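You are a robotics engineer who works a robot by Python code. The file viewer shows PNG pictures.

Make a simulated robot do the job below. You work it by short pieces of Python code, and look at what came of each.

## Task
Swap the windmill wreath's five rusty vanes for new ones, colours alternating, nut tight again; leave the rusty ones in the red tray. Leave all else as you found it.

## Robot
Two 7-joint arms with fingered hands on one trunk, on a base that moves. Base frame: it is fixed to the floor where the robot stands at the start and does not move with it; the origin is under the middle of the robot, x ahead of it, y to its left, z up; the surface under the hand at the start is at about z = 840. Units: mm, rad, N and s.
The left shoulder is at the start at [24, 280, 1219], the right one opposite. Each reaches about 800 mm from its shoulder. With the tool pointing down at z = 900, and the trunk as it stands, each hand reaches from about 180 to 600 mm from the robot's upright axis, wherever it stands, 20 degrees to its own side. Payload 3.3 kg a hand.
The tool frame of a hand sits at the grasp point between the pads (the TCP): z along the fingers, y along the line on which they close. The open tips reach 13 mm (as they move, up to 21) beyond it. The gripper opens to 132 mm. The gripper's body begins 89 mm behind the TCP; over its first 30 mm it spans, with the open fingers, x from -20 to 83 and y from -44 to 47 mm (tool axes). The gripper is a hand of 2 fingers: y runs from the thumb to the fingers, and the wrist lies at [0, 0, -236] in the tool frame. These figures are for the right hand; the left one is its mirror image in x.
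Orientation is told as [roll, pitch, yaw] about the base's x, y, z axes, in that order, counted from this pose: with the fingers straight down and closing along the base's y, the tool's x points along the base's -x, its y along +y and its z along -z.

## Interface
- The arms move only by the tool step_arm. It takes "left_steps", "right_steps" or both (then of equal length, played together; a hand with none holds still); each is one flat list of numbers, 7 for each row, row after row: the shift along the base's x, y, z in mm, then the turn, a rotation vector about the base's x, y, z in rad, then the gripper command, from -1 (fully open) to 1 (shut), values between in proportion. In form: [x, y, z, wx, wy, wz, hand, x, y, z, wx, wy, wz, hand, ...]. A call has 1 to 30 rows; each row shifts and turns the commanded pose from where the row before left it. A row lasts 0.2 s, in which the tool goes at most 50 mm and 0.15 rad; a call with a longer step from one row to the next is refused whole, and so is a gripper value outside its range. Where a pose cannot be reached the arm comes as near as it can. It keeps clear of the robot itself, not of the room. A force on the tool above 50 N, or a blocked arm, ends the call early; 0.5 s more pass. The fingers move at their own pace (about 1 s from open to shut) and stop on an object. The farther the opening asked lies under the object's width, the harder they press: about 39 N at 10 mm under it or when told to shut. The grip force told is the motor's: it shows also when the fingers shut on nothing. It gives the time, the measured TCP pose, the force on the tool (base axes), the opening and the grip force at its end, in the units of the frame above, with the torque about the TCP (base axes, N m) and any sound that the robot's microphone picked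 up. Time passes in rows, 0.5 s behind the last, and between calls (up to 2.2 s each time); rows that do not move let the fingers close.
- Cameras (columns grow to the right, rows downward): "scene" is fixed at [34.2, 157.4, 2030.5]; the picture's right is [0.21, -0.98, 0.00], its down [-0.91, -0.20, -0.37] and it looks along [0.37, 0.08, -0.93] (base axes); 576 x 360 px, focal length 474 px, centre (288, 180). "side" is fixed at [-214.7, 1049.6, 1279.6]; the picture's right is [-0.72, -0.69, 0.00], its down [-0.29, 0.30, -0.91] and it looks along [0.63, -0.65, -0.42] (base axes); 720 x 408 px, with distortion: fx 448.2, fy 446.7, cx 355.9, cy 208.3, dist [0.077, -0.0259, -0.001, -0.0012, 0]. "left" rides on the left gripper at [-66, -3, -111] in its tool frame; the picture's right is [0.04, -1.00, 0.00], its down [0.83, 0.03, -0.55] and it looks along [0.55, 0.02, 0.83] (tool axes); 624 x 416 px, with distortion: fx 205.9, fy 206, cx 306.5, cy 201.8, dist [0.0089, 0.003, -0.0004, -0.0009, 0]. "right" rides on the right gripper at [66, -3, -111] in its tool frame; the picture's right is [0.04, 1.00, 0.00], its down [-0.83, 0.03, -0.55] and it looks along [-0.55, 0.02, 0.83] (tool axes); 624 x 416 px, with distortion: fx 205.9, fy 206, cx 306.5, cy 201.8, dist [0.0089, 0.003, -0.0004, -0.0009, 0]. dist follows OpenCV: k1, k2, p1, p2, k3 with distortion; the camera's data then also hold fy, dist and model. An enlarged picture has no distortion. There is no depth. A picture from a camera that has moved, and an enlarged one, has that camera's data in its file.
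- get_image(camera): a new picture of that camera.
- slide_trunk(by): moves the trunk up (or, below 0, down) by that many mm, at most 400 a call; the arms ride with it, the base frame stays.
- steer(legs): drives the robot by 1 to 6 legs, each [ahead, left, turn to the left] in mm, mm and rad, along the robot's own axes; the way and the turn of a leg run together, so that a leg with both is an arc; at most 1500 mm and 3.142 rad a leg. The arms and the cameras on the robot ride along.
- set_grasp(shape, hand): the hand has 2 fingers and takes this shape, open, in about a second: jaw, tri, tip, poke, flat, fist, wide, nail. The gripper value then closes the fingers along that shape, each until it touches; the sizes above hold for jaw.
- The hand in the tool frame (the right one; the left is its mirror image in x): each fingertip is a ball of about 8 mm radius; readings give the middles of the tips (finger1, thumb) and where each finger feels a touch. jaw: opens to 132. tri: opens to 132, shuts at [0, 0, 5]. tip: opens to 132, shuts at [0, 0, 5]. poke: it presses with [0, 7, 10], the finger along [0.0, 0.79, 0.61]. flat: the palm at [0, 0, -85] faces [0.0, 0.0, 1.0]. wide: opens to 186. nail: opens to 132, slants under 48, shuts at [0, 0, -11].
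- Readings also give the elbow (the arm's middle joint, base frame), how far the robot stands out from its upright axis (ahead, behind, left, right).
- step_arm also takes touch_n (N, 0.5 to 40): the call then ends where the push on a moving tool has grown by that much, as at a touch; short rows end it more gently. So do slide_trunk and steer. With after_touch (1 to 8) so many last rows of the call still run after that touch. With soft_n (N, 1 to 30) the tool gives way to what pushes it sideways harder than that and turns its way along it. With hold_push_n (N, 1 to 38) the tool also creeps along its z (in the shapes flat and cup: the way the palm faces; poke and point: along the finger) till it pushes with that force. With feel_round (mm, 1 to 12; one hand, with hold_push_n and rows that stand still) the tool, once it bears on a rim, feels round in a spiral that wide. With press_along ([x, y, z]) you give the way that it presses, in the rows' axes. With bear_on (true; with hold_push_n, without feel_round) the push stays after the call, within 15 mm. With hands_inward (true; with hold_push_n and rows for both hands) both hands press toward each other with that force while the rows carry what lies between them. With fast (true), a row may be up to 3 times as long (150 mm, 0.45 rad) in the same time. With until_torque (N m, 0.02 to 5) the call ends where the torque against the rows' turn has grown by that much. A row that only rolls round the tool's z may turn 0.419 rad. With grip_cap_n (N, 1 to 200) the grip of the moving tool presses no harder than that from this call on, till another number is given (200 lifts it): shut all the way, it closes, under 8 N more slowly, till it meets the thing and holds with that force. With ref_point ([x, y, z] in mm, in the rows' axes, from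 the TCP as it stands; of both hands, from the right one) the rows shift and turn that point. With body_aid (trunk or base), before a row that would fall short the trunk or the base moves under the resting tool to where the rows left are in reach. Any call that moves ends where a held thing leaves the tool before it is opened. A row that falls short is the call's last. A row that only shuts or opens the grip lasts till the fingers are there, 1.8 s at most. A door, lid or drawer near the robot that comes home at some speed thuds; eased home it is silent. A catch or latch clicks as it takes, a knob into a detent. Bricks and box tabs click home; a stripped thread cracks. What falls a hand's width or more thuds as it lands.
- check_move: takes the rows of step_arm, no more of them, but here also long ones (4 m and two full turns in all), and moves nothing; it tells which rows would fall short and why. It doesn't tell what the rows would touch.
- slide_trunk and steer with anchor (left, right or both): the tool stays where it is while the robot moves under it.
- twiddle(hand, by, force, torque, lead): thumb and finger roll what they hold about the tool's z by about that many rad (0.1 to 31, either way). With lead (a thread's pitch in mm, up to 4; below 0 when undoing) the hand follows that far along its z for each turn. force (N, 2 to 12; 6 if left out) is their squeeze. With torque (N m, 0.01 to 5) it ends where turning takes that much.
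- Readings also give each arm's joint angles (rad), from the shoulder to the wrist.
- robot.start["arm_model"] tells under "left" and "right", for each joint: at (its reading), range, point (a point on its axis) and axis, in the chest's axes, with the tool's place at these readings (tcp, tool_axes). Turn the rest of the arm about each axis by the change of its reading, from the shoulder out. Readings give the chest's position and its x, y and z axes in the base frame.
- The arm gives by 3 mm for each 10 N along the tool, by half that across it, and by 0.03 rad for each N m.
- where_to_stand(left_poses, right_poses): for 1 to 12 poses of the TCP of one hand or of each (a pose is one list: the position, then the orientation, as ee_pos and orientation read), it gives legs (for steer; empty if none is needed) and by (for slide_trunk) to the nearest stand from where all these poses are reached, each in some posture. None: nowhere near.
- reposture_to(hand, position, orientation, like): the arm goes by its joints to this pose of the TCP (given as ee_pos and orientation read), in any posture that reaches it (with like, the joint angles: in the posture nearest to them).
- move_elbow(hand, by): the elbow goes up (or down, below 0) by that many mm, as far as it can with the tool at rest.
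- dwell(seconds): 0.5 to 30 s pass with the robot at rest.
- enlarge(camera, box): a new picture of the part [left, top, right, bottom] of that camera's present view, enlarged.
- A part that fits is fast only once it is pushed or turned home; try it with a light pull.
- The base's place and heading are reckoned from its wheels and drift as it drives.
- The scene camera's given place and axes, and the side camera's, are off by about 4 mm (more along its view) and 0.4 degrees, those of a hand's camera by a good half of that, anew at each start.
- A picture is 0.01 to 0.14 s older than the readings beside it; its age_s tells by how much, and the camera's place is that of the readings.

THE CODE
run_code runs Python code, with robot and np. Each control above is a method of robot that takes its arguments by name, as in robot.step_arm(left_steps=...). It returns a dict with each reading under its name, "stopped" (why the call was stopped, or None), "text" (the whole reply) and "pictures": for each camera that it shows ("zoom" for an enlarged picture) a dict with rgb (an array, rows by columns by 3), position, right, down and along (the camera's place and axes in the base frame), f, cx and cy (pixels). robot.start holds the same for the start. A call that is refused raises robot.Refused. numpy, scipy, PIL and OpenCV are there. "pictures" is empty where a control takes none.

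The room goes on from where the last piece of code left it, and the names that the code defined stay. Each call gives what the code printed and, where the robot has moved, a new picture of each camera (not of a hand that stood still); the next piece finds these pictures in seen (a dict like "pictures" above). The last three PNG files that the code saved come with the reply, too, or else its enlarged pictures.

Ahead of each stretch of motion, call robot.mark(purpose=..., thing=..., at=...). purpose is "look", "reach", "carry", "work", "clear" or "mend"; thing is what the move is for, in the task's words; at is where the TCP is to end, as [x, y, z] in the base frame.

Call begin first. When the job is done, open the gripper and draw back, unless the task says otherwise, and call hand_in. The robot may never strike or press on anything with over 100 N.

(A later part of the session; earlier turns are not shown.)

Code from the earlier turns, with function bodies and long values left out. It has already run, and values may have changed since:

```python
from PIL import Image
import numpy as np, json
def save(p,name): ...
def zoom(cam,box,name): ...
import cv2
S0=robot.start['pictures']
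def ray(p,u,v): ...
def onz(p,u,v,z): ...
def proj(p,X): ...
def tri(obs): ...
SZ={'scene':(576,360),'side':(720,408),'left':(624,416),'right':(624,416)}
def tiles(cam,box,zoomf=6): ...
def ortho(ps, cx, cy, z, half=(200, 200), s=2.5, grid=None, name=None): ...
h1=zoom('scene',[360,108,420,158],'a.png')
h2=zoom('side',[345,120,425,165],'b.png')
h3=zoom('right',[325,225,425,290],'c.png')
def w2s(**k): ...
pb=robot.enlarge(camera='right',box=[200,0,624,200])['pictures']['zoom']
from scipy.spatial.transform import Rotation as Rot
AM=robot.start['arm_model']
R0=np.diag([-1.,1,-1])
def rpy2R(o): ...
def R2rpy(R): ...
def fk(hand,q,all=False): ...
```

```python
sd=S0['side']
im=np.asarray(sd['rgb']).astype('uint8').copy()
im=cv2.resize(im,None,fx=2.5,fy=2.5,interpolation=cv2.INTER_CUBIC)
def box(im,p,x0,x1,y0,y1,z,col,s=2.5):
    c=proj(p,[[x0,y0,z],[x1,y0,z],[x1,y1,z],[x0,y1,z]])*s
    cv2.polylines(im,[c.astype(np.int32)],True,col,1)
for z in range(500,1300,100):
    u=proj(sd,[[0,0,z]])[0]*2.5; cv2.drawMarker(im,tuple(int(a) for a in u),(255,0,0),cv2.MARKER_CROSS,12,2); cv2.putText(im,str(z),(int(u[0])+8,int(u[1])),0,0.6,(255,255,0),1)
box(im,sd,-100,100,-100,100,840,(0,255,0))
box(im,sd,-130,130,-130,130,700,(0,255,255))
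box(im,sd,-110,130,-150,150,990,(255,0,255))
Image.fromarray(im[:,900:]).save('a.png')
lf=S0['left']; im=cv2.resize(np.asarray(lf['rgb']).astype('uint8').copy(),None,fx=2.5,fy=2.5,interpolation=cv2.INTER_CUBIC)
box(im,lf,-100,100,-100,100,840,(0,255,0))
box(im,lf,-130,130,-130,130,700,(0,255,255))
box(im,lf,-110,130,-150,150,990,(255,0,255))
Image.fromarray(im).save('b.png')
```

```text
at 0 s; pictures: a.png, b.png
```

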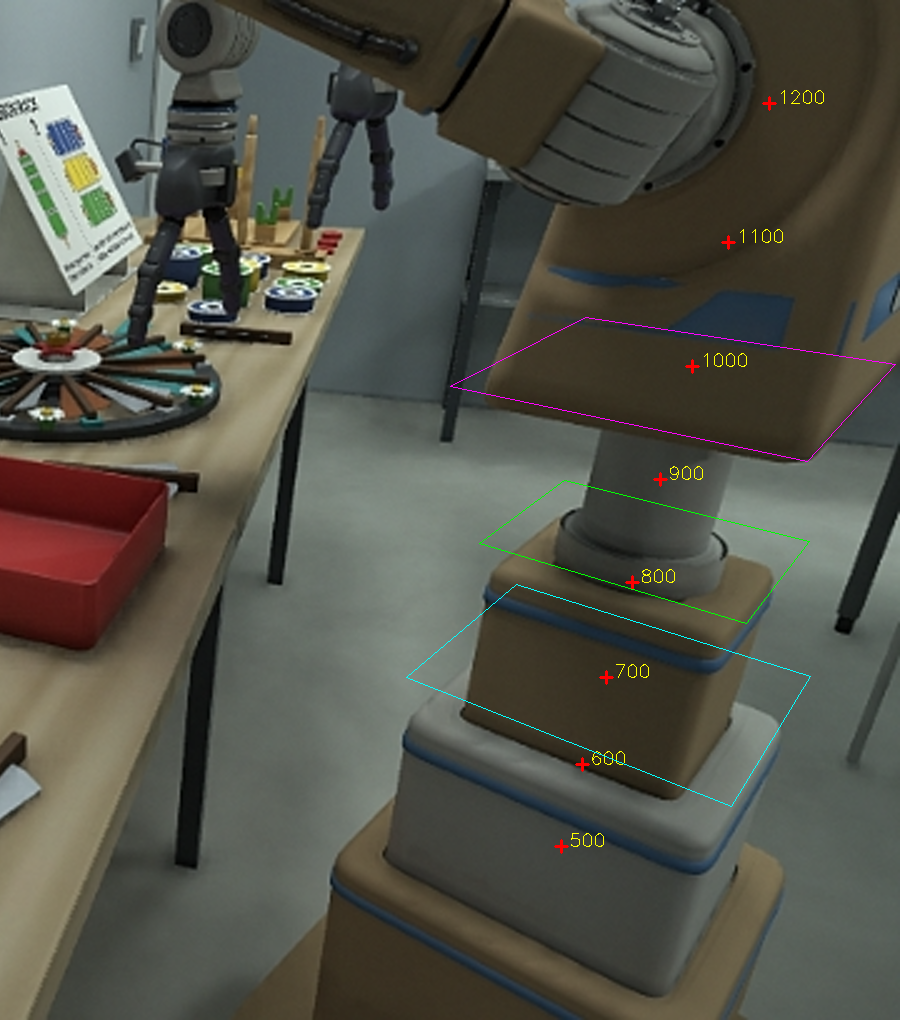

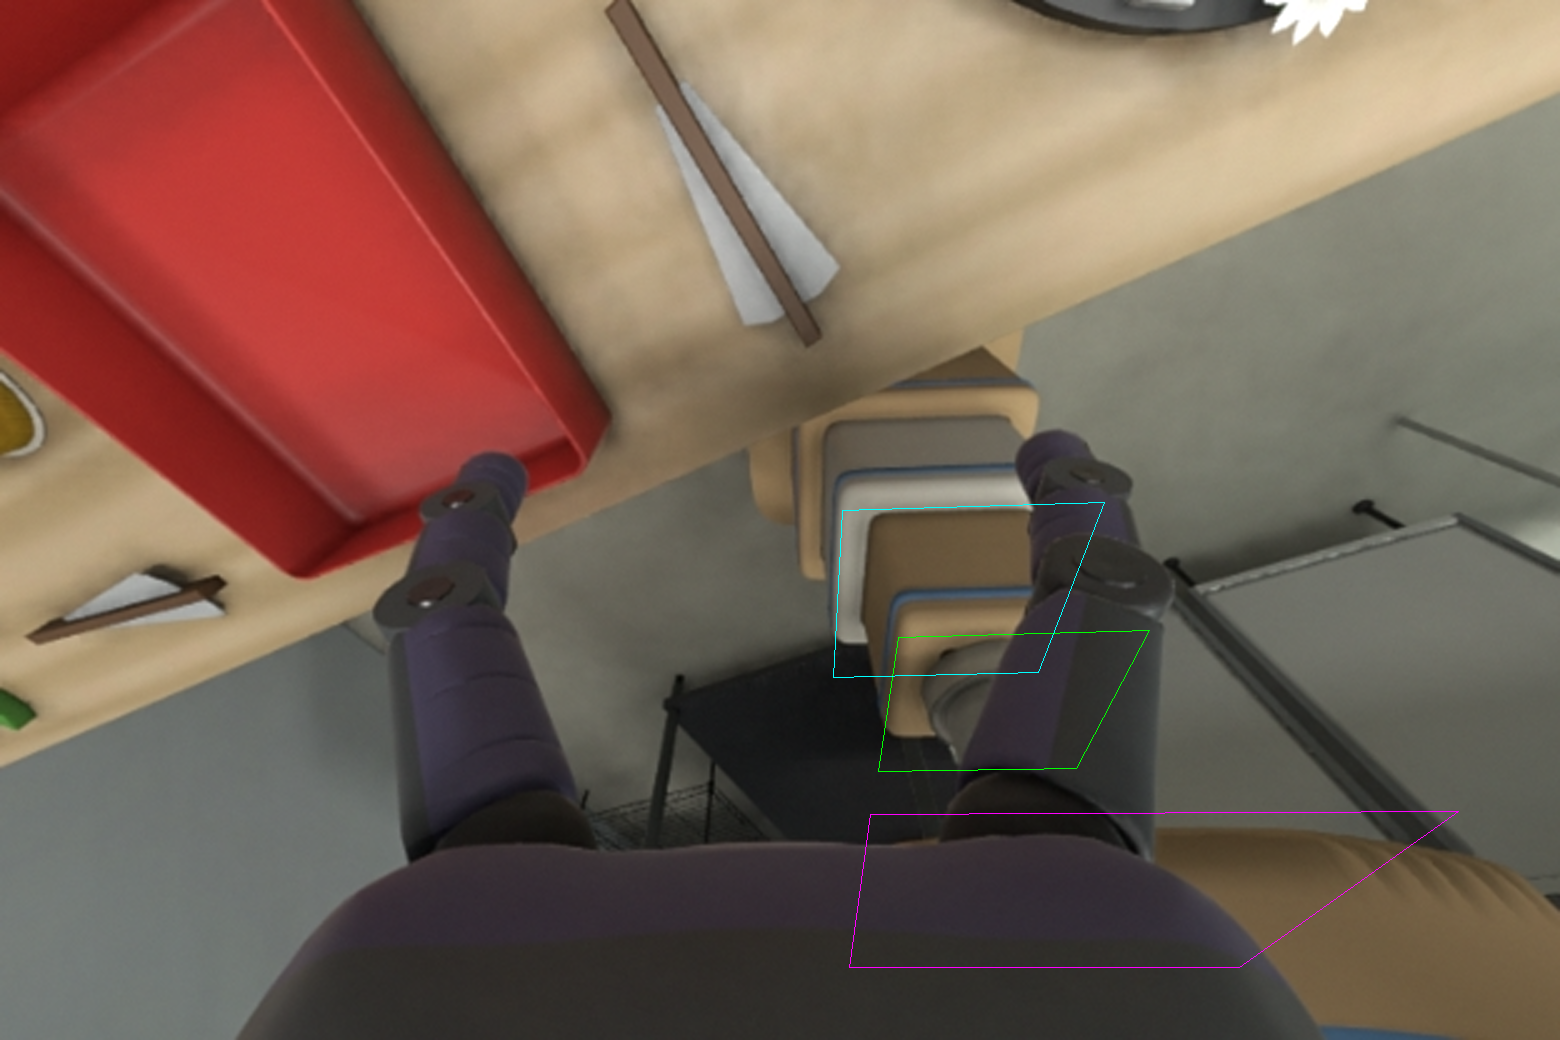

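```python
sc=S0['scene']
print('card TR',tri([(sc,215.5,53.5),(sd,250,86)]),'TL',tri([(sc,36,70),(sd,65,129)]),'BL',tri([(sc,80,172),(sd,174,303)]))
print('card2 BL',tri([(sc,488,96),(sd,388,118)]))
print('tray near right top',tri([(sc,260,243),(sd,427,194),(lf,232,188)]))
print('tray near left top',tri([(sd,398,235),(lf,122,231)]))
for u,v in [(336,179),(290,213),(427,194),(398,235)]: print('tray',onz(sd,u,v,905))
th=np.radians(23); nv=np.array([np.cos(th),np.sin(th)]); tv=np.array([-np.sin(th),np.cos(th)])
def nt(p): return np.array([np.dot(p[:2],nv),np.dot(p[:2],tv)])
hub=np.array([670.,14])
def dirv(a): return np.array([np.cos(np.radians(a)),np.sin(np.radians(a))])
inner={'T1':((758,405),202.3),'T2':((818,-352),122.7),'G1':((477,250),210),'G2':((148,757),283.8),'G3':((568,-373),28)}
G={k:np.array(v[0])+28*dirv(v[1]) for k,v in inner.items()}
SL={a:hub+66*dirv(a) for a in (22.5,52.5,142.5,232.5,292.5)}
for k in G: print(k,G[k],nt(G[k]))
for n in (185,195,205):
  for t in (-100,-130,-160):
    for hd in (23,15,8,0):
        b=n*nv+t*tv; f=dirv(hd); l=dirv(hd+90)
        L=b+24*f+280*l; Rr=b+24*f-280*l
        colm=336-n-(85*(np.cos(np.radians(23-hd))+abs(np.sin(np.radians(23-hd))))+22)
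        lg=np.array([543,-208])-b; lg=np.abs([lg@f,lg@l]); d=np.maximum(lg-np.array([170,140]),0); legm=np.linalg.norm(d)-90-20
        if colm<12 or legm<15: continue
        print(n,t,hd,'col %.0f leg %.0f'%(colm,legm),'L hub %.0f'%np.linalg.norm(hub-L),[int(np.linalg.norm(SL[a]-L)) for a in SL],{k:int(np.linalg.norm(G[k]-L)) for k in ('T1','G1','G2')},'R hub %.0f'%np.linalg.norm(hub-Rr),[int(np.linalg.norm(SL[a]-Rr)) for a in SL],{k:int(np.linalg.norm(G[k]-Rr)) for k in ('T2','G3')})
```

```text
card TR (array([ 676.03,  470.92, 1104.74]), [2.6, 2.6]) TL (array([ 545.75,  870.15, 1102.77]), [0.2, 0.2]) BL (array([408.  , 822.23, 836.21]), [0.4, 0.4])
card2 BL (array([ 861.23, -240.85,  878.59]), [1.6, 1.6])
tray near right top (array([301.46, 290.74, 899.  ]), [5.2, 3.0, 4.8])
tray near left top (array([228.37, 479.82, 894.04]), [0.6, 0.6])
tray [493.64 382.16 905.  ]
tray [424.65 571.54 905.  ]
tray [289.13 309.01 905.  ]
tray [216.24 496.3  905.  ]
T1 [732.09 394.38] [827.99  76.97]
T2 [ 802.87 -328.44] [ 610.72 -616.04]
G1 [452.75 236.  ] [508.97  40.34]
G2 [154.68 729.81] [427.54 611.35]
G3 [ 592.72 -359.85] [ 405.   -562.84]
185 -100 23 col 44 leg 66 L hub 596 [643, 615, 531, 582, 644] {'T1': 627, 'G1': 330, 'G2': 483} R hub 434 [496, 498, 424, 369, 417] {'T2': 465, 'G3': 268}
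185 -100 15 col 33 leg 55 L hub 565 [610, 582, 500, 554, 615] {'T1': 588, 'G1': 293, 'G2': 472} R hub 471 [534, 535, 460, 407, 456] {'T2': 499, 'G3': 297}
185 -100 8 col 25 leg 53 L hub 536 [580, 551, 471, 528, 588] {'T1': 554, 'G1': 259, 'G2': 470} R hub 503 [566, 567, 490, 439, 489] {'T2': 531, 'G3': 327}
185 -100 0 col 18 leg 61 L hub 501 [544, 514, 436, 496, 554] {'T1': 516, 'G1': 220, 'G2': 476} R hub 538 [602, 601, 522, 474, 526] {'T2': 570, 'G3': 364}
185 -130 23 col 44 leg 38 L hub 574 [623, 596, 511, 559, 621] {'T1': 623, 'G1': 319, 'G2': 510} R hub 444 [505, 508, 438, 378, 423] {'T2': 451, 'G3': 248}
185 -130 15 col 33 leg 30 L hub 543 [590, 562, 478, 530, 591] {'T1': 584, 'G1': 281, 'G2': 500} R hub 480 [542, 545, 473, 415, 461] {'T2': 486, 'G3': 280}
185 -130 8 col 25 leg 32 L hub 513 [559, 531, 449, 503, 563] {'T1': 550, 'G1': 246, 'G2': 499} R hub 511 [574, 576, 502, 446, 494] {'T2': 519, 'G3': 311}
185 -130 0 col 18 leg 43 L hub 478 [522, 493, 413, 470, 529] {'T1': 513, 'G1': 207, 'G2': 505} R hub 545 [608, 609, 533, 481, 530] {'T2': 557, 'G3': 349}
185 -160 0 col 18 leg 30 L hub 455 [502, 474, 391, 445, 505] {'T1': 511, 'G1': 198, 'G2': 534} R hub 554 [616, 618, 545, 489, 535] {'T2': 546, 'G3': 335}
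195 -100 23 col 34 leg 62 L hub 589 [636, 607, 524, 576, 637] {'T1': 617, 'G1': 321, 'G2': 479} R hub 424 [487, 488, 415, 359, 407] {'T2': 457, 'G3': 260}
195 -100 15 col 23 leg 50 L hub 558 [603, 574, 493, 549, 609] {'T1': 578, 'G1': 284, 'G2': 469} R hub 462 [525, 526, 451, 397, 446] {'T2': 491, 'G3': 289}
195 -100 8 col 15 leg 47 L hub 530 [573, 544, 464, 523, 582] {'T1': 544, 'G1': 251, 'G2': 467} R hub 493 [557, 557, 481, 429, 479] {'T2': 522, 'G3': 319}
195 -130 23 col 34 leg 34 L hub 567 [616, 588, 504, 552, 615] {'T1': 613, 'G1': 310, 'G2': 506} R hub 434 [495, 499, 430, 368, 413] {'T2': 442, 'G3': 240}
195 -130 15 col 23 leg 24 L hub 536 [583, 554, 471, 524, 585] {'T1': 574, 'G1': 271, 'G2': 497} R hub 471 [533, 536, 464, 406, 452] {'T2': 477, 'G3': 271}
195 -130 8 col 15 leg 24 L hub 507 [552, 523, 442, 497, 557] {'T1': 540, 'G1': 237, 'G2': 496} R hub 502 [564, 566, 493, 437, 484] {'T2': 509, 'G3': 302}
205 -100 23 col 24 leg 59 L hub 582 [628, 600, 517, 570, 631] {'T1': 607, 'G1': 312, 'G2': 474} R hub 414 [477, 479, 407, 349, 397] {'T2': 448, 'G3': 253}
205 -100 15 col 13 leg 45 L hub 552 [596, 567, 487, 543, 603] {'T1': 568, 'G1': 275, 'G2': 465} R hub 452 [515, 516, 442, 387, 436] {'T2': 482, 'G3': 281}
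205 -130 23 col 24 leg 31 L hub 560 [608, 580, 496, 546, 608] {'T1': 603, 'G1': 300, 'G2': 502} R hub 425 [486, 490, 421, 359, 403] {'T2': 433, 'G3': 233}
205 -130 15 col 13 leg 19 L hub 529 [575, 547, 464, 518, 579] {'T1': 564, 'G1': 262, 'G2': 493} R hub 462 [523, 526, 456, 396, 442] {'T2': 468, 'G3': 263}
at 0 s; pictures: none, as the robot has not moved
```

```python
LOG=[]
ST=dict(robot.start)
def upd(r,show=True,full=False):
    global ST
    for k,v in r.items():
        if k not in('pictures',): ST[k]=v
    LOG.append({k:v for k,v in r.items() if k!='pictures'})
    if full: print(r['text'])
    elif show:
        print('t',r.get('clock'),'stopped:',r.get('stopped'))
        for h in('left','right'):
            if h+'_ee_pos' in r: print(' ',h,r[h+'_ee_pos'],r[h+'_orientation'],'F',r.get(h+'_wrist_force'),'T',r.get(h+'_torque'),'w',r.get(h+'_width'),'g',r.get(h+'_grip_force'))
    return r
b=190*nv-130*tv; print(b)
th_=np.radians(10); d=b-np.array([-1.6,1.0]); c,s=np.cos(-th_/2),np.sin(-th_/2)
leg=np.array([c*d[0]-s*d[1],s*d[0]+c*d[1]])/(np.sin(th_/2)/(th_/2)); print(leg)
robot.mark(purpose='reach',thing='nut of the windmill wreath',at=[629,-113,1071])
r=upd(robot.steer(legs=[[float(leg[0]),float(leg[1]),float(th_)]]),full=True)
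```

```text
[225.69 -45.43]
[222.66 -66.14]
clock: 2.4
left_ee_pos: [545.7, 212.9, 1020.5]
left_orientation: [0.0, 0.002, 0.183]
left_wrist_force: [0.2, 0.5, 1.4]
left_torque: [0.02, -0.02, 0.0]
left_width: 132.4
left_grip_force: 0.0
left_shape: jaw
left_fingertips: [[0.0, 73.8, 4.8], [0.6, -75.1, 4.6]]
left_joint angles: [2.042, 0.466, -1.738, 1.941, -1.461, 0.386, -1.679]
left_elbow: [429.3, 382.7, 1335.3]
right_ee_pos: [631.9, -112.3, 1072.2]
right_orientation: [-0.002, -0.001, 0.183]
right_wrist_force: [-0.6, -0.5, 0.9]
right_torque: [0.0, 0.0, -0.03]
right_width: 131.7
right_grip_force: 0.0
right_shape: jaw
right_fingertips: [[0.2, 73.8, 5.1], [0.1, -73.8, 4.1]]
right_joint angles: [2.243, 0.209, -1.892, 1.653, -1.347, 0.616, 1.408]
right_elbow: [542.4, -306.3, 1390.3]
trunk travel left (down, up): [-500.0, 261.0]
robot x, y, heading: [227.3, -44.6, 0.185]
stands out: [449.0, 303.0, 447.0, 375.0]
chest position: [237.4, -44.6, 1217.9]
chest axes: [[0.983, 0.1823, -0.0229], [-0.1824, 0.9832, -0.0005], [0.0224, 0.0047, 0.9997]]
at 2 s; pictures: scene, right, left, side
```

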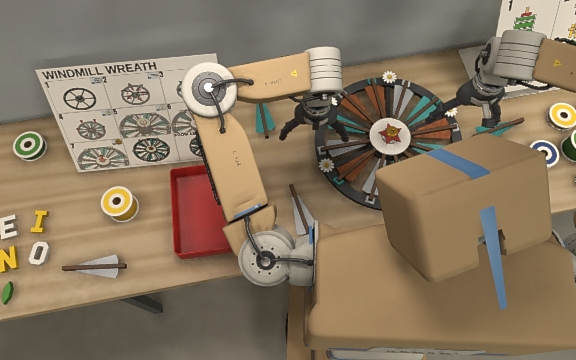

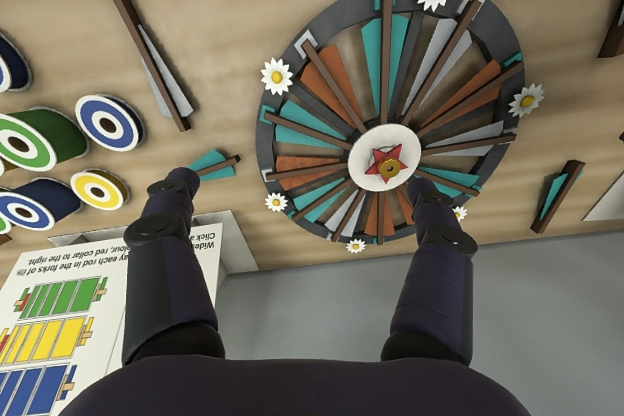

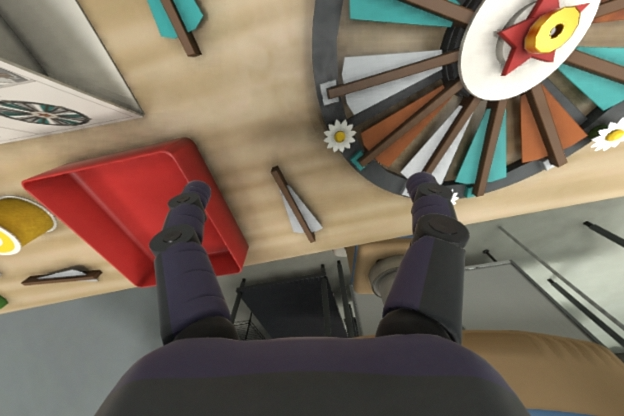

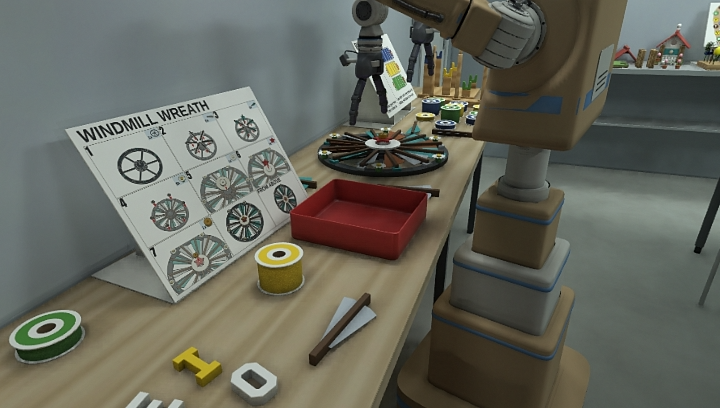

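```python
VIEWS={}
def grab(cam,key,zoomf=3,box=None):
    W,H=SZ[cam]
    box=box or [0,0,W,H]
    T=tiles(cam,box,zoomf)
    hand=cam if cam in('left','right') else None
    VIEWS[key]={'cam':cam,'tiles':T,'pos':np.array(ST[cam+'_ee_pos']) if hand else None,'ori':np.array(ST[cam+'_orientation']) if hand else None}
    return T
def mosaic(T,cam=None):
    # tiles share position and axes: paste into one pinhole picture
    f=T[0]['f']
    ext=[(-p['cx']/p['f']*f,-p['cy']/p['f']*f,(p['rgb'].shape[1]-p['cx'])/p['f']*f,(p['rgb'].shape[0]-p['cy'])/p['f']*f) for p in T]
    e=np.array(ext); x0,y0=e[:,0].min(),e[:,1].min(); W=int(e[:,2].max()-x0); H=int(e[:,3].max()-y0)
    img=np.zeros((H,W,3),np.uint8)
    for p in T:
        s=f/p['f']; M=np.array([[s,0,-p['cx']*s-x0+0.5*s-0.5],[0,s,-p['cy']*s-y0+0.5*s-0.5]])
        rgb=np.asarray(p['rgb']).astype('uint8')
        w=cv2.warpAffine(rgb,M,(W,H),flags=cv2.INTER_LINEAR,borderMode=cv2.BORDER_REPLICATE); m=cv2.warpAffine(np.ones(rgb.shape[:2],np.uint8),M,(W,H),flags=cv2.INTER_NEAREST)>0
        img[m]=w[m]
    q={k:T[0][k] for k in('position','right','down','along')}; q.update(f=f,cx=-x0,cy=-y0,rgb=img)
    return q
def shot(cam,key,zoomf=3,box=None,name=None):
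    T=grab(cam,key,zoomf,box); q=mosaic(T); VIEWS[key]['m']=q; VIEWS[key]['tiles']=None
    if name: save(q,name)
    return q
R1=shot('right','R1',4,[0,0,624,300],'a.png')
L1=shot('left','L1',3,[0,0,624,300],'b.png')
l1z=zoom('left',[470,0,624,104],'c.png')
print(R1['rgb'].shape,L1['rgb'].shape,R1['f'],R1['cx'],R1['cy'])
```

```text
(1548, 2448, 3) (1177, 1854, 3) 823.5 1200.7880986937591 798.1447114223618
at 2 s; pictures: b.png, c.png
```

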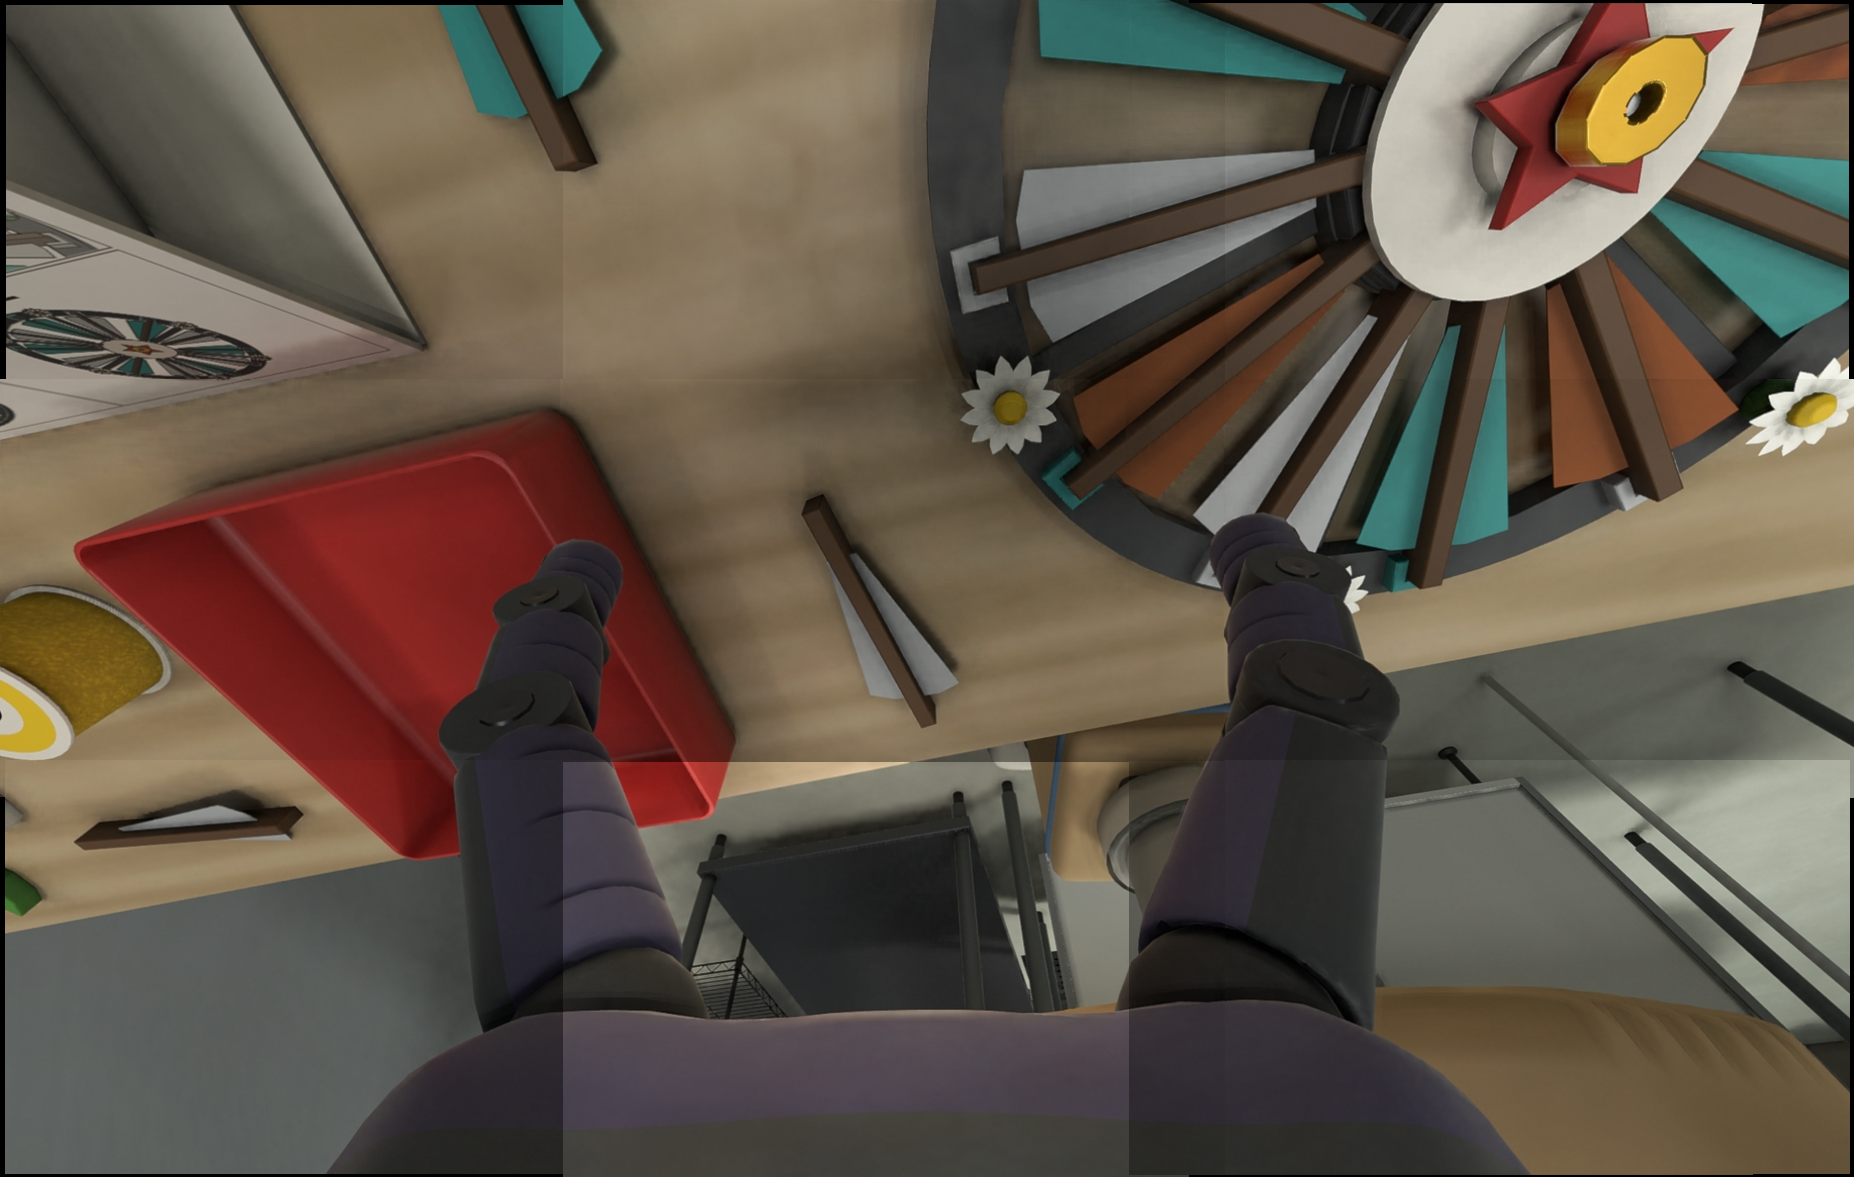

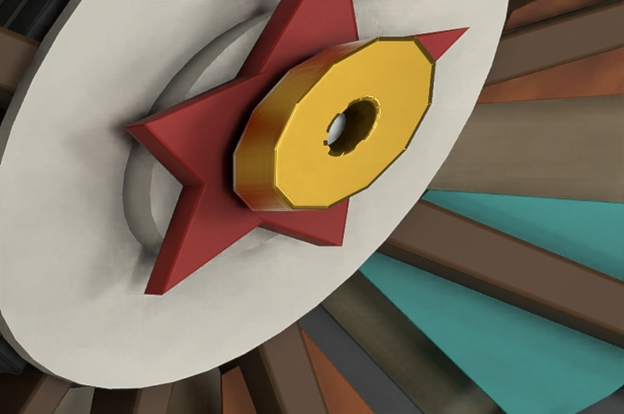

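```python
def crop(q,box,s=1.0):
    l,t,r_,b_=box
    img=q['rgb'][t:b_,l:r_]
    if s!=1: img=cv2.resize(img,None,fx=s,fy=s,interpolation=cv2.INTER_CUBIC)
    o={k:q[k] for k in('position','right','down','along')}; o.update(f=q['f']*s,cx=(q['cx']-l)*s,cy=(q['cy']-t)*s,rgb=img); return o
R1c=crop(R1,[400,0,2400,1100],0.9); save(R1c,'a.png')
r1z=zoom('right',[336,120,440,196],'b.png')
```

```text
at 2 s; pictures: a.png, b.png
```

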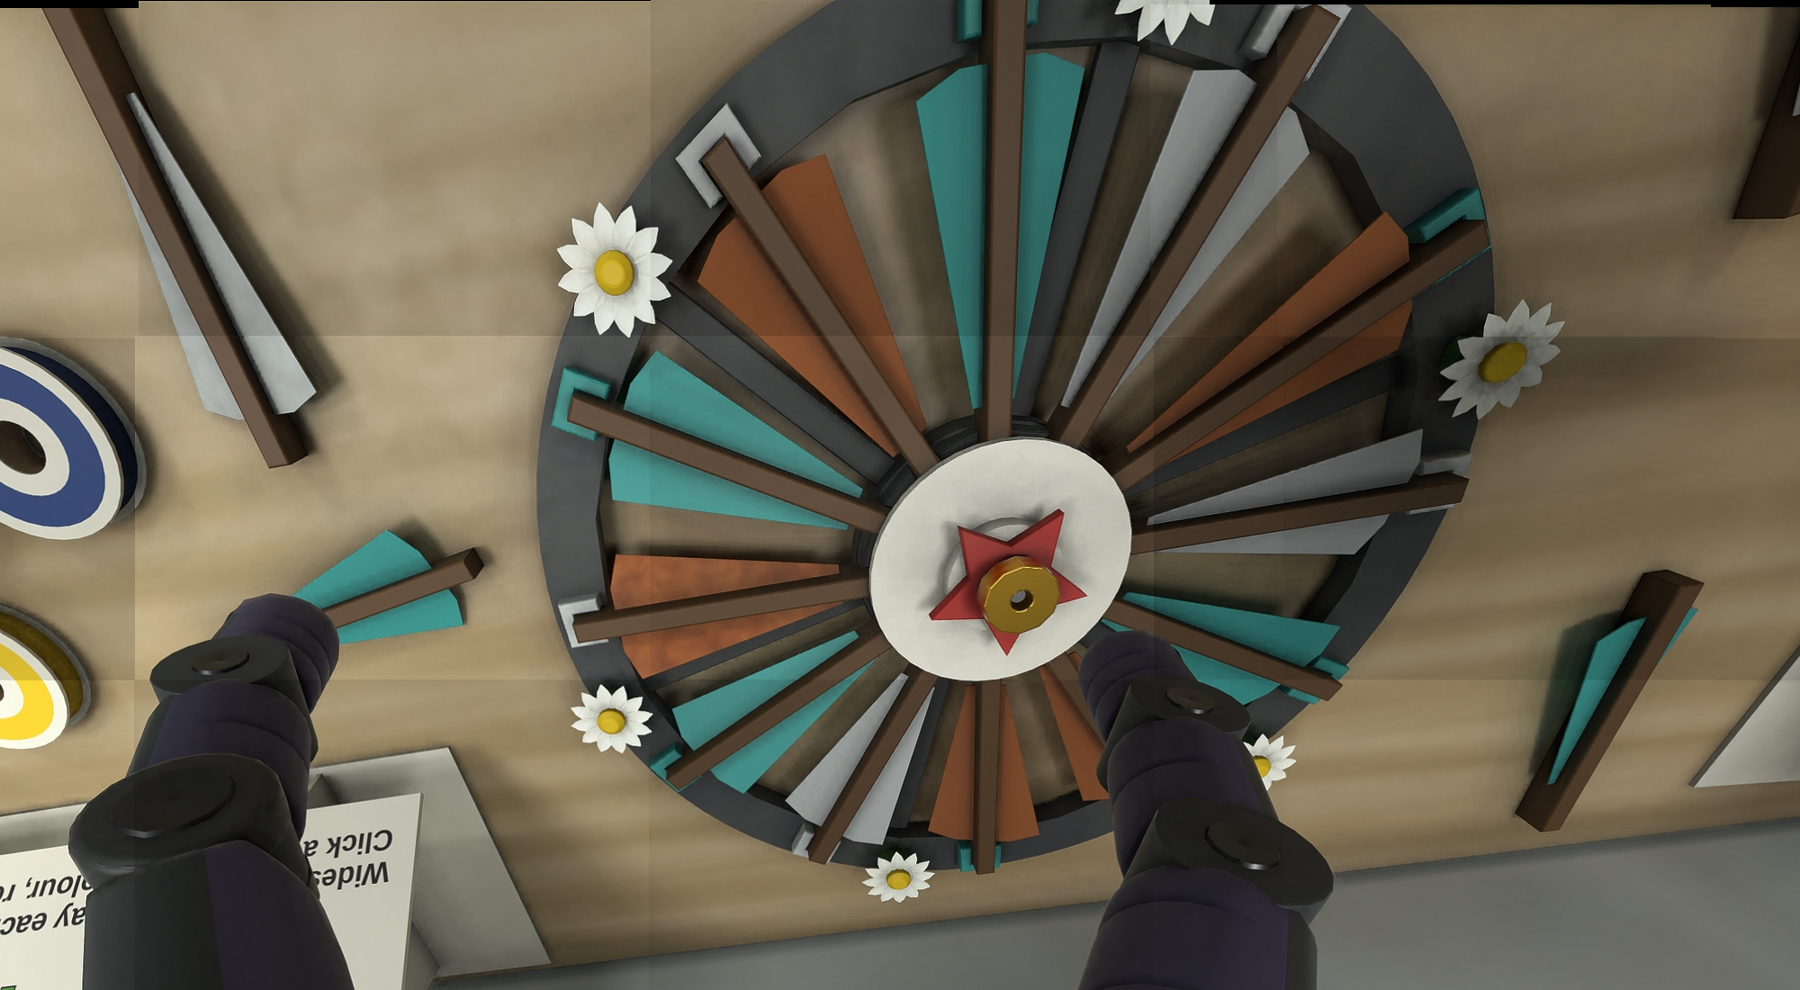

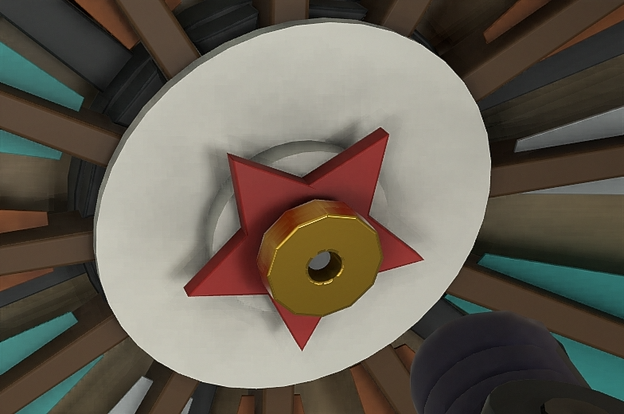

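```python
print('nut',tri([(r1z,324,267),(l1z,353,126)]))
tips={}
for n,a,b_ in [('A',(229,154),(341,246)),('B',(389,134),(162,294)),('C',(424,259),(138,125)),('E',(188,297),(469,28))]:
    X,e=tri([(r1z,*a),(l1z,*b_)]); tips[n]=X; print(n,X,e)
print('bar 112 end',tri([(R1c,1469,479),(L1,977,294)]),tri([(R1c,1461,502),(L1,971,262)]))
print('bar 232 end',tri([(R1c,701,158),(L1,1683,489)]),tri([(R1c,723,138),(L1,1661,501)]))
print('T1 outer top',tri([(R1c,1669,571),(L1,575,170)]),tri([(R1c,1703,584),(L1,555,168)]))
print('daisy',tri([(R1c,1505,363),(L1,1010,408)]),tri([(R1c,613,273),(L1,1813,410)]))
```

```text
nut (array([662.78,  19.65, 906.37]), [0.4, 0.4])
A [644.76 -10.71 889.41] [0.4, 0.4]
B [629.44  27.48 891.41] [0.1, 0.1]
C [659.47  54.22 890.82] [0.5, 0.5]
E [685.09  -6.21 890.94] [0.8, 0.8]
bar 112 end (array([583.25, 192.98, 873.47]), [0.7, 0.7]) (array([592.68, 197.29, 873.13]), [1.3, 1.3])
bar 232 end (array([ 550.29, -138.82,  868.66]), [0.8, 0.8]) (array([ 543.63, -132.74,  869.38]), [1.0, 1.0])
T1 outer top (array([600.02, 347.23, 846.92]), [0.6, 0.6]) (array([600.27, 347.66, 861.66]), [0.5, 0.5])
daisy (array([543.64, 171.34, 874.87]), [1.2, 1.2]) (array([ 590.01, -163.05,  868.95]), [0.5, 0.5])
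at 2 s; pictures: none, as the robot has not moved
```

```python
def ori(yaw,pitch=0.,roll=0.): return rpy2R([np.radians(roll),np.radians(pitch),np.radians(yaw)])
YAW={'left':10.5,'right':10.5}   # unwrapped yaw, degrees
GRIP={'left':-1.,'right':-1.}
def gv(w): return float(np.clip(1-2*w/132.,-1,1))
def cur(h):
    p=np.array(ST[h+'_ee_pos'],float); o=np.degrees(ST[h+'_orientation'])
    y=o[2]+360*np.round((YAW[h]-o[2])/360); return np.array([*p,y,o[1],o[0]])
def path(h,wps,start=None,g0=None):
    # waypoint: dict(p=,yaw=,pitch=,g=,v=mm per row,n=)
    c=cur(h) if start is None else np.array(start,float); g=GRIP[h] if g0 is None else g0; P=[c.copy()]; Gs=[]
    for w in wps:
        t=c.copy()
        if 'p' in w: t[:3]=w['p']
        if 'd' in w: t[:3]+=np.array(w['d'],float)
        if 'yaw' in w: t[3]=w['yaw']
        if 'pitch' in w: t[4]=w['pitch']; t[5]=w.get('roll',0.)
        g1=w.get('g',g); v=w.get('v',45.)
        ang=np.radians(np.linalg.norm(t[3:]-c[3:]))
        n=max(1,int(np.ceil(max(np.linalg.norm(t[:3]-c[:3])/v,ang/w.get('w',0.14))-1e-6)),w.get('n',1))
        for k in range(1,n+1):
            P.append(c+(t-c)*k/n); Gs.append(g1 if w.get('gnow') else g+(g1-g)*k/n)
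        c=t; g=g1
    rows=[]
    for a,b_,gg in zip(P[:-1],P[1:],Gs):
        rv=Rot.from_matrix(ori(*b_[3:])@ori(*a[3:]).T).as_rotvec()
        rows.append([*(b_[:3]-a[:3]),*rv,gg])
    return np.array(rows),c,g
def pad(rows,n):
    if len(rows)>=n: return rows
    z=np.zeros((n-len(rows),7)); z[:,6]=rows[-1,6]; return np.vstack([rows,z])
def build(left=None,right=None):
    o={};e={}
    for h,w in(('left',left),('right',right)):
        if w is not None: rows,c,g=path(h,w); o[h]=rows; e[h]=(c,g)
    n=max(len(v) for v in o.values())
    return {h:pad(v,n) for h,v in o.items()},e,n
def chk(left=None,right=None):
    o,e,n=build(left,right)
    if n>30: print('rows',n)
    r=robot.check_move(**{h+'_steps':[float(x) for x in v[:30].ravel()] for h,v in o.items()}); print(n,'rows:',r['text'][:700]); return r
def go(left=None,right=None,show=True,full=False,**kw):
    o,e,n=build(left,right)
    for i in range(0,n,30):
        r=robot.step_arm(**{h+'_steps':[float(x) for x in v[i:i+30].ravel()] for h,v in o.items()},**kw)
        for h,v in o.items():
            GRIP[h]=float(v[min(i+30,n)-1,6]); 
            YAW[h]=YAW[h]+np.degrees(v[i:i+30,5].sum()) if not r.get('stopped') else YAW[h]+0.5*np.degrees(v[i:i+30,5].sum())
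        upd(r,show=show and (i+30>=n or bool(r.get('stopped'))),full=full)
        for h in o: YAW[h]=cur(h)[3]
        if r.get('stopped'): break
    return r
hub=np.array([662.8,19.7])
robot.mark(purpose='reach',thing='nut of the windmill wreath',at=[632,-112,1012])
r=upd(robot.slide_trunk(by=-60))
r=upd(robot.set_grasp(shape='tip',hand='right'),full=True)
rim=hub+189*dirv(97.5)
chk(left=[dict(p=[*rim,900],yaw=97.5,pitch=0,g=1)],right=[dict(p=[*hub,950],yaw=10,pitch=0,g=gv(50))])
```

```text
t 3.7 stopped: None
  left [545.2, 213.5, 960.5] [-0.002, 0.002, 0.183] F [-0.1, 0.8, -0.5] T [-0.03, 0.0, -0.01] w 132.4 g 0.0
  right [632.8, -113.2, 1013.6] [-0.002, -0.001, 0.183] F [-0.4, -0.5, 0.0] T [0.02, -0.03, 0.0] w 131.7 g 0.0
clock: 4.6
left_ee_pos: [547.3, 212.9, 959.4]
left_orientation: [0.0, 0.002, 0.183]
left_wrist_force: [-0.6, -0.3, -1.6]
left_torque: [0.03, 0.02, 0.04]
left_width: 132.4
left_grip_force: 0.1
left_shape: jaw
left_fingertips: [[0.0, 73.8, 4.8], [0.6, -75.1, 4.6]]
left_joint angles: [2.058, 0.469, -1.731, 1.957, -1.464, 0.386, -1.667]
left_elbow: [427.6, 384.8, 1270.8]
right_ee_pos: [633.0, -111.8, 1011.5]
right_orientation: [-0.002, 0.001, 0.183]
right_wrist_force: [0.4, 0.2, 0.0]
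right_torque: [0.02, 0.0, 0.0]
right_width: 131.7
right_grip_force: 0.1
right_shape: tip
right_fingertips: [[0.2, 73.8, 5.1], [0.1, -73.8, 4.1]]
right_joint angles: [2.194, 0.225, -1.782, 1.642, -1.463, 0.56, 1.386]
right_elbow: [557.6, -309.3, 1313.9]
trunk travel left (down, up): [-440.0, 321.0]
robot x, y, heading: [226.9, -44.6, 0.185]
stands out: [450.0, 303.0, 447.0, 377.0]
chest position: [241.6, -43.5, 1158.0]
chest axes: [[0.9824, 0.1821, -0.0406], [-0.1822, 0.9833, -0.0004], [0.0399, 0.0078, 0.9992]]
11 rows: right hand would fall short: row 4 (row 4: the arm would meet the robot's body; short by 19.0 mm and 0.0 rad; the last pose is in reach with the trunk moved by -250.0 mm; with body_aid the robot looks for a place from which the rows are in reach)
left fingertips at the last pose, as now bent (base frame): [[563.0, 197.0, 896.0], [711.0, 217.0, 896.0]]
right fingertips at the last pose, as now bent (base frame): [[649.0, 92.0, 946.0], [675.0, -54.0, 946.0]]
at 5 s; pictures: scene, right, left, side
```

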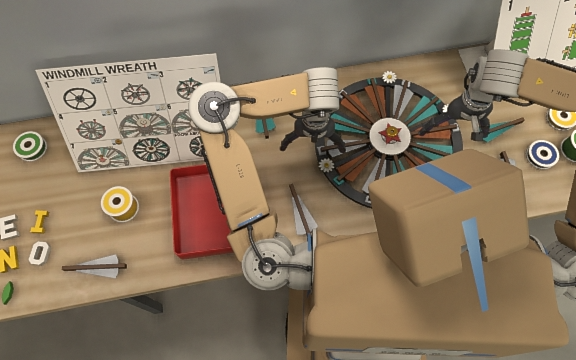

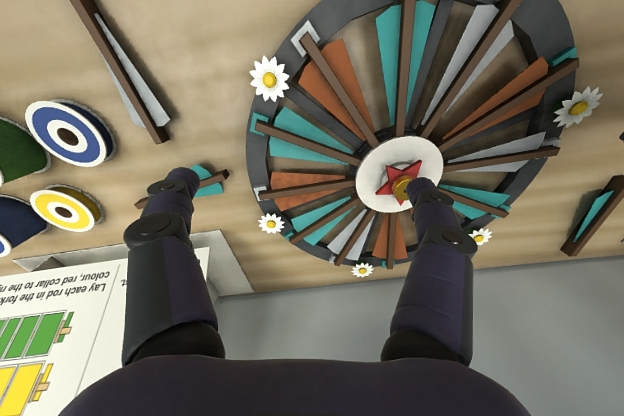

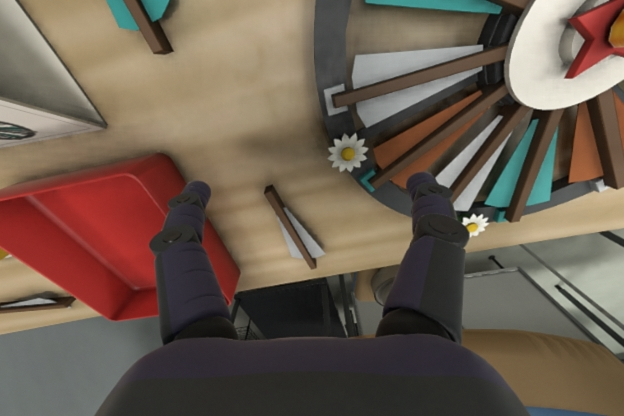

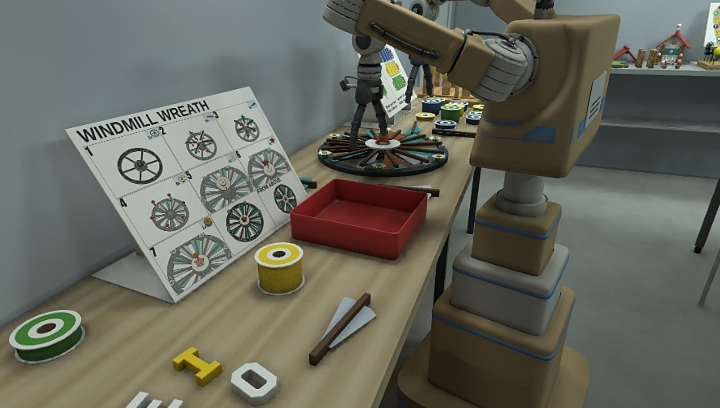

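```python
R2=shot('right','R2',4,[0,0,624,300])
L2=shot('left','L2',4,[0,0,624,300])
chk(right=[dict(p=[*hub,950],yaw=10,pitch=0,g=gv(50))])
chk(right=[dict(p=[*hub,950],yaw=10,pitch=0,g=gv(50)),dict(p=[*hub,906])])
chk(left=[dict(p=[*rim,900],yaw=97.5,pitch=0,g=1)])
rim2=hub+189*dirv(157.5)
chk(left=[dict(p=[*rim2,900],yaw=97.5,pitch=0,g=1)],right=[dict(p=[*hub,950],yaw=10,pitch=0,g=gv(50))])
chk(left=[dict(p=[*rim,900],yaw=97.5,pitch=20,g=1)],right=[dict(p=[*hub,950],yaw=10,pitch=0,g=gv(50),n=12)])
```

```text
4 rows: right hand would fall short: row 4 (row 4: the arm would meet the robot's body; short by 19.0 mm and 0.0 rad; the last pose is in reach with the trunk moved by -250.0 mm; with body_aid the robot looks for a place from which the rows are in reach)
right fingertips at the last pose, as now bent (base frame): [[649.0, 92.0, 946.0], [675.0, -54.0, 946.0]]
5 rows: right hand would fall short: row 4 (row 4: the arm would meet the robot's body; short by 19.0 mm and 0.0 rad; the last pose is in reach with the trunk moved by -300.0 mm; with body_aid the robot looks for a place from which the rows are in reach)
right fingertips at the last pose, as now bent (base frame): [[649.0, 92.0, 902.0], [675.0, -54.0, 902.0]]
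11 rows: every row is in reach
left fingertips at the last pose, as now bent (base frame): [[563.0, 197.0, 896.0], [711.0, 217.0, 896.0]]
11 rows: right hand would fall short: row 4 (row 4: the arm would meet the robot's body; short by 19.0 mm and 0.0 rad; the last pose is in reach with the trunk moved by -250.0 mm; with body_aid the robot looks for a place from which the rows are in reach)
left fingertips at the last pose, as now bent (base frame): [[413.0, 82.0, 896.0], [560.0, 101.0, 896.0]]
right fingertips at the last pose, as now bent (base frame): [[649.0, 92.0, 946.0], [675.0, -54.0, 946.0]]
12 rows: right hand would fall short: row 11, 12 (row 11: the arm would meet the robot's body; short by 6.0 mm and 0.0 rad; the last pose is in reach with the trunk moved by -250.0 mm; with body_aid the robot looks for a place from which the rows are in reach)
left fingertips at the last pose, as now bent (base frame): [[564.0, 195.0, 897.0], [711.0, 215.0, 897.0]]
right fingertips at the last pose, as now bent (base frame): [[650.0, 92.0, 947.0], [676.0, -54.0, 947.0]]
at 5 s; pictures: scene, side, 137_zoom.png, 138_zoom.png, 139_zoom.png
```

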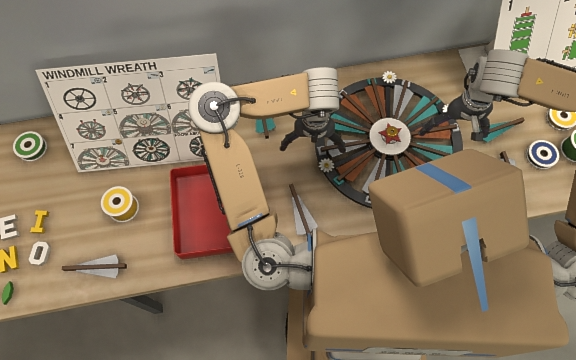

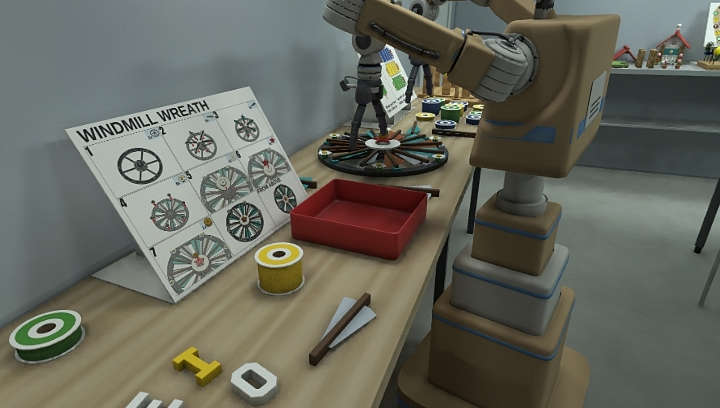

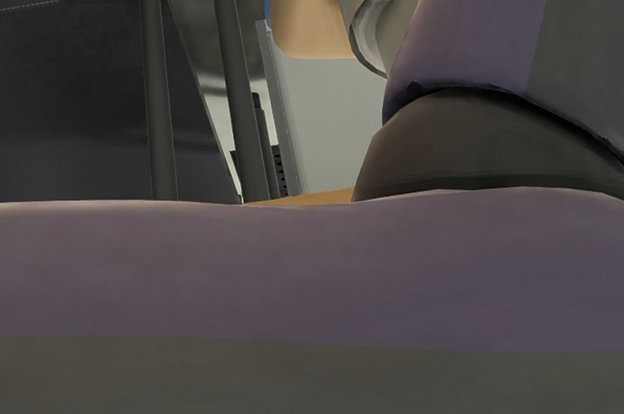

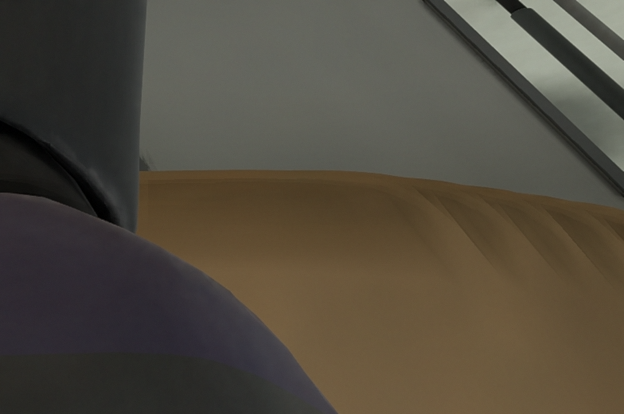

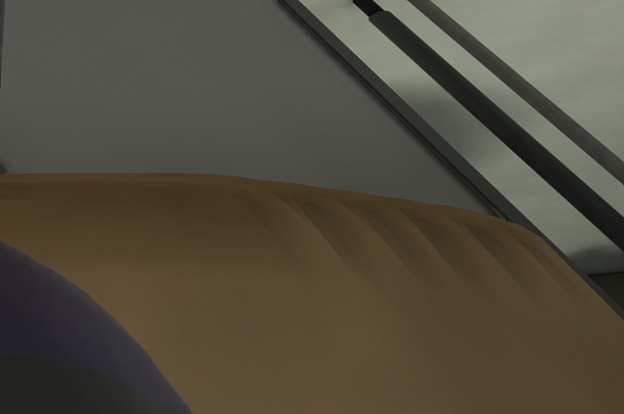

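```python
Lw=[dict(p=[*(rim+2*dirv(127.5)),893],yaw=127.5,pitch=25,g=1,gnow=True)]
r=chk(left=Lw)
if 'every row' in r['text']:
    robot.mark(purpose='reach',thing='nut, and the rim of the wreath to steady it',at=[*hub,955])
    go(left=Lw,right=[dict(p=[*hub,955],yaw=10,pitch=0,g=gv(52),n=15)],full=True)
```

```text
15 rows: every row is in reach
left fingertips at the last pose, as now bent (base frame): [[578.0, 161.0, 890.0], [696.0, 252.0, 890.0]]
clock: 8.9
left_ee_pos: [629.9, 207.5, 899.7]
left_orientation: [0.007, 0.406, 2.094]
left_wrist_force: [0.3, 0.3, 0.0]
left_torque: [0.01, 0.05, -0.07]
left_width: 56.5
left_grip_force: 0.1
left_shape: jaw
left_fingertips: [[0.6, 18.6, 4.5], [-0.3, -63.7, 5.3]]
left_joint angles: [1.791, 0.696, -1.751, 1.785, -1.075, 0.176, -0.089]
left_elbow: [410.2, 438.7, 1198.7]
right_ee_pos: [659.5, 1.9, 963.5]
right_orientation: [-0.005, 0.004, 0.176]
right_wrist_force: [-1.0, 0.1, -0.2]
right_torque: [-0.01, -0.01, -0.01]
right_width: 56.7
right_grip_force: 0.1
right_shape: tip
right_fingertips: [[-0.6, 37.1, 5.1], [-0.2, -36.3, 4.0]]
right_joint angles: [2.138, -0.236, -2.087, 1.122, -1.211, 0.737, 1.363]
right_elbow: [534.4, -182.8, 1286.2]
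right hand out of reach, approached as far as the arm can: row 14 (row 14: the arm would meet the robot's body; short by 9.0 mm and 0.0 rad)
left joints allow a turn about the tool's z of: [3.142, -3.142]
right joints allow a turn about the tool's z of: [1.745, -0.349]
trunk travel left (down, up): [-440.0, 321.0]
robot x, y, heading: [226.9, -44.6, 0.185]
stands out: [513.0, 303.0, 514.0, 341.0]
chest position: [242.3, -42.1, 1158.9]
chest axes: [[0.9825, 0.182, -0.0406], [-0.1823, 0.9833, -0.0014], [0.0397, 0.0088, 0.9992]]
at 9 s; pictures: scene, right, left, side
```

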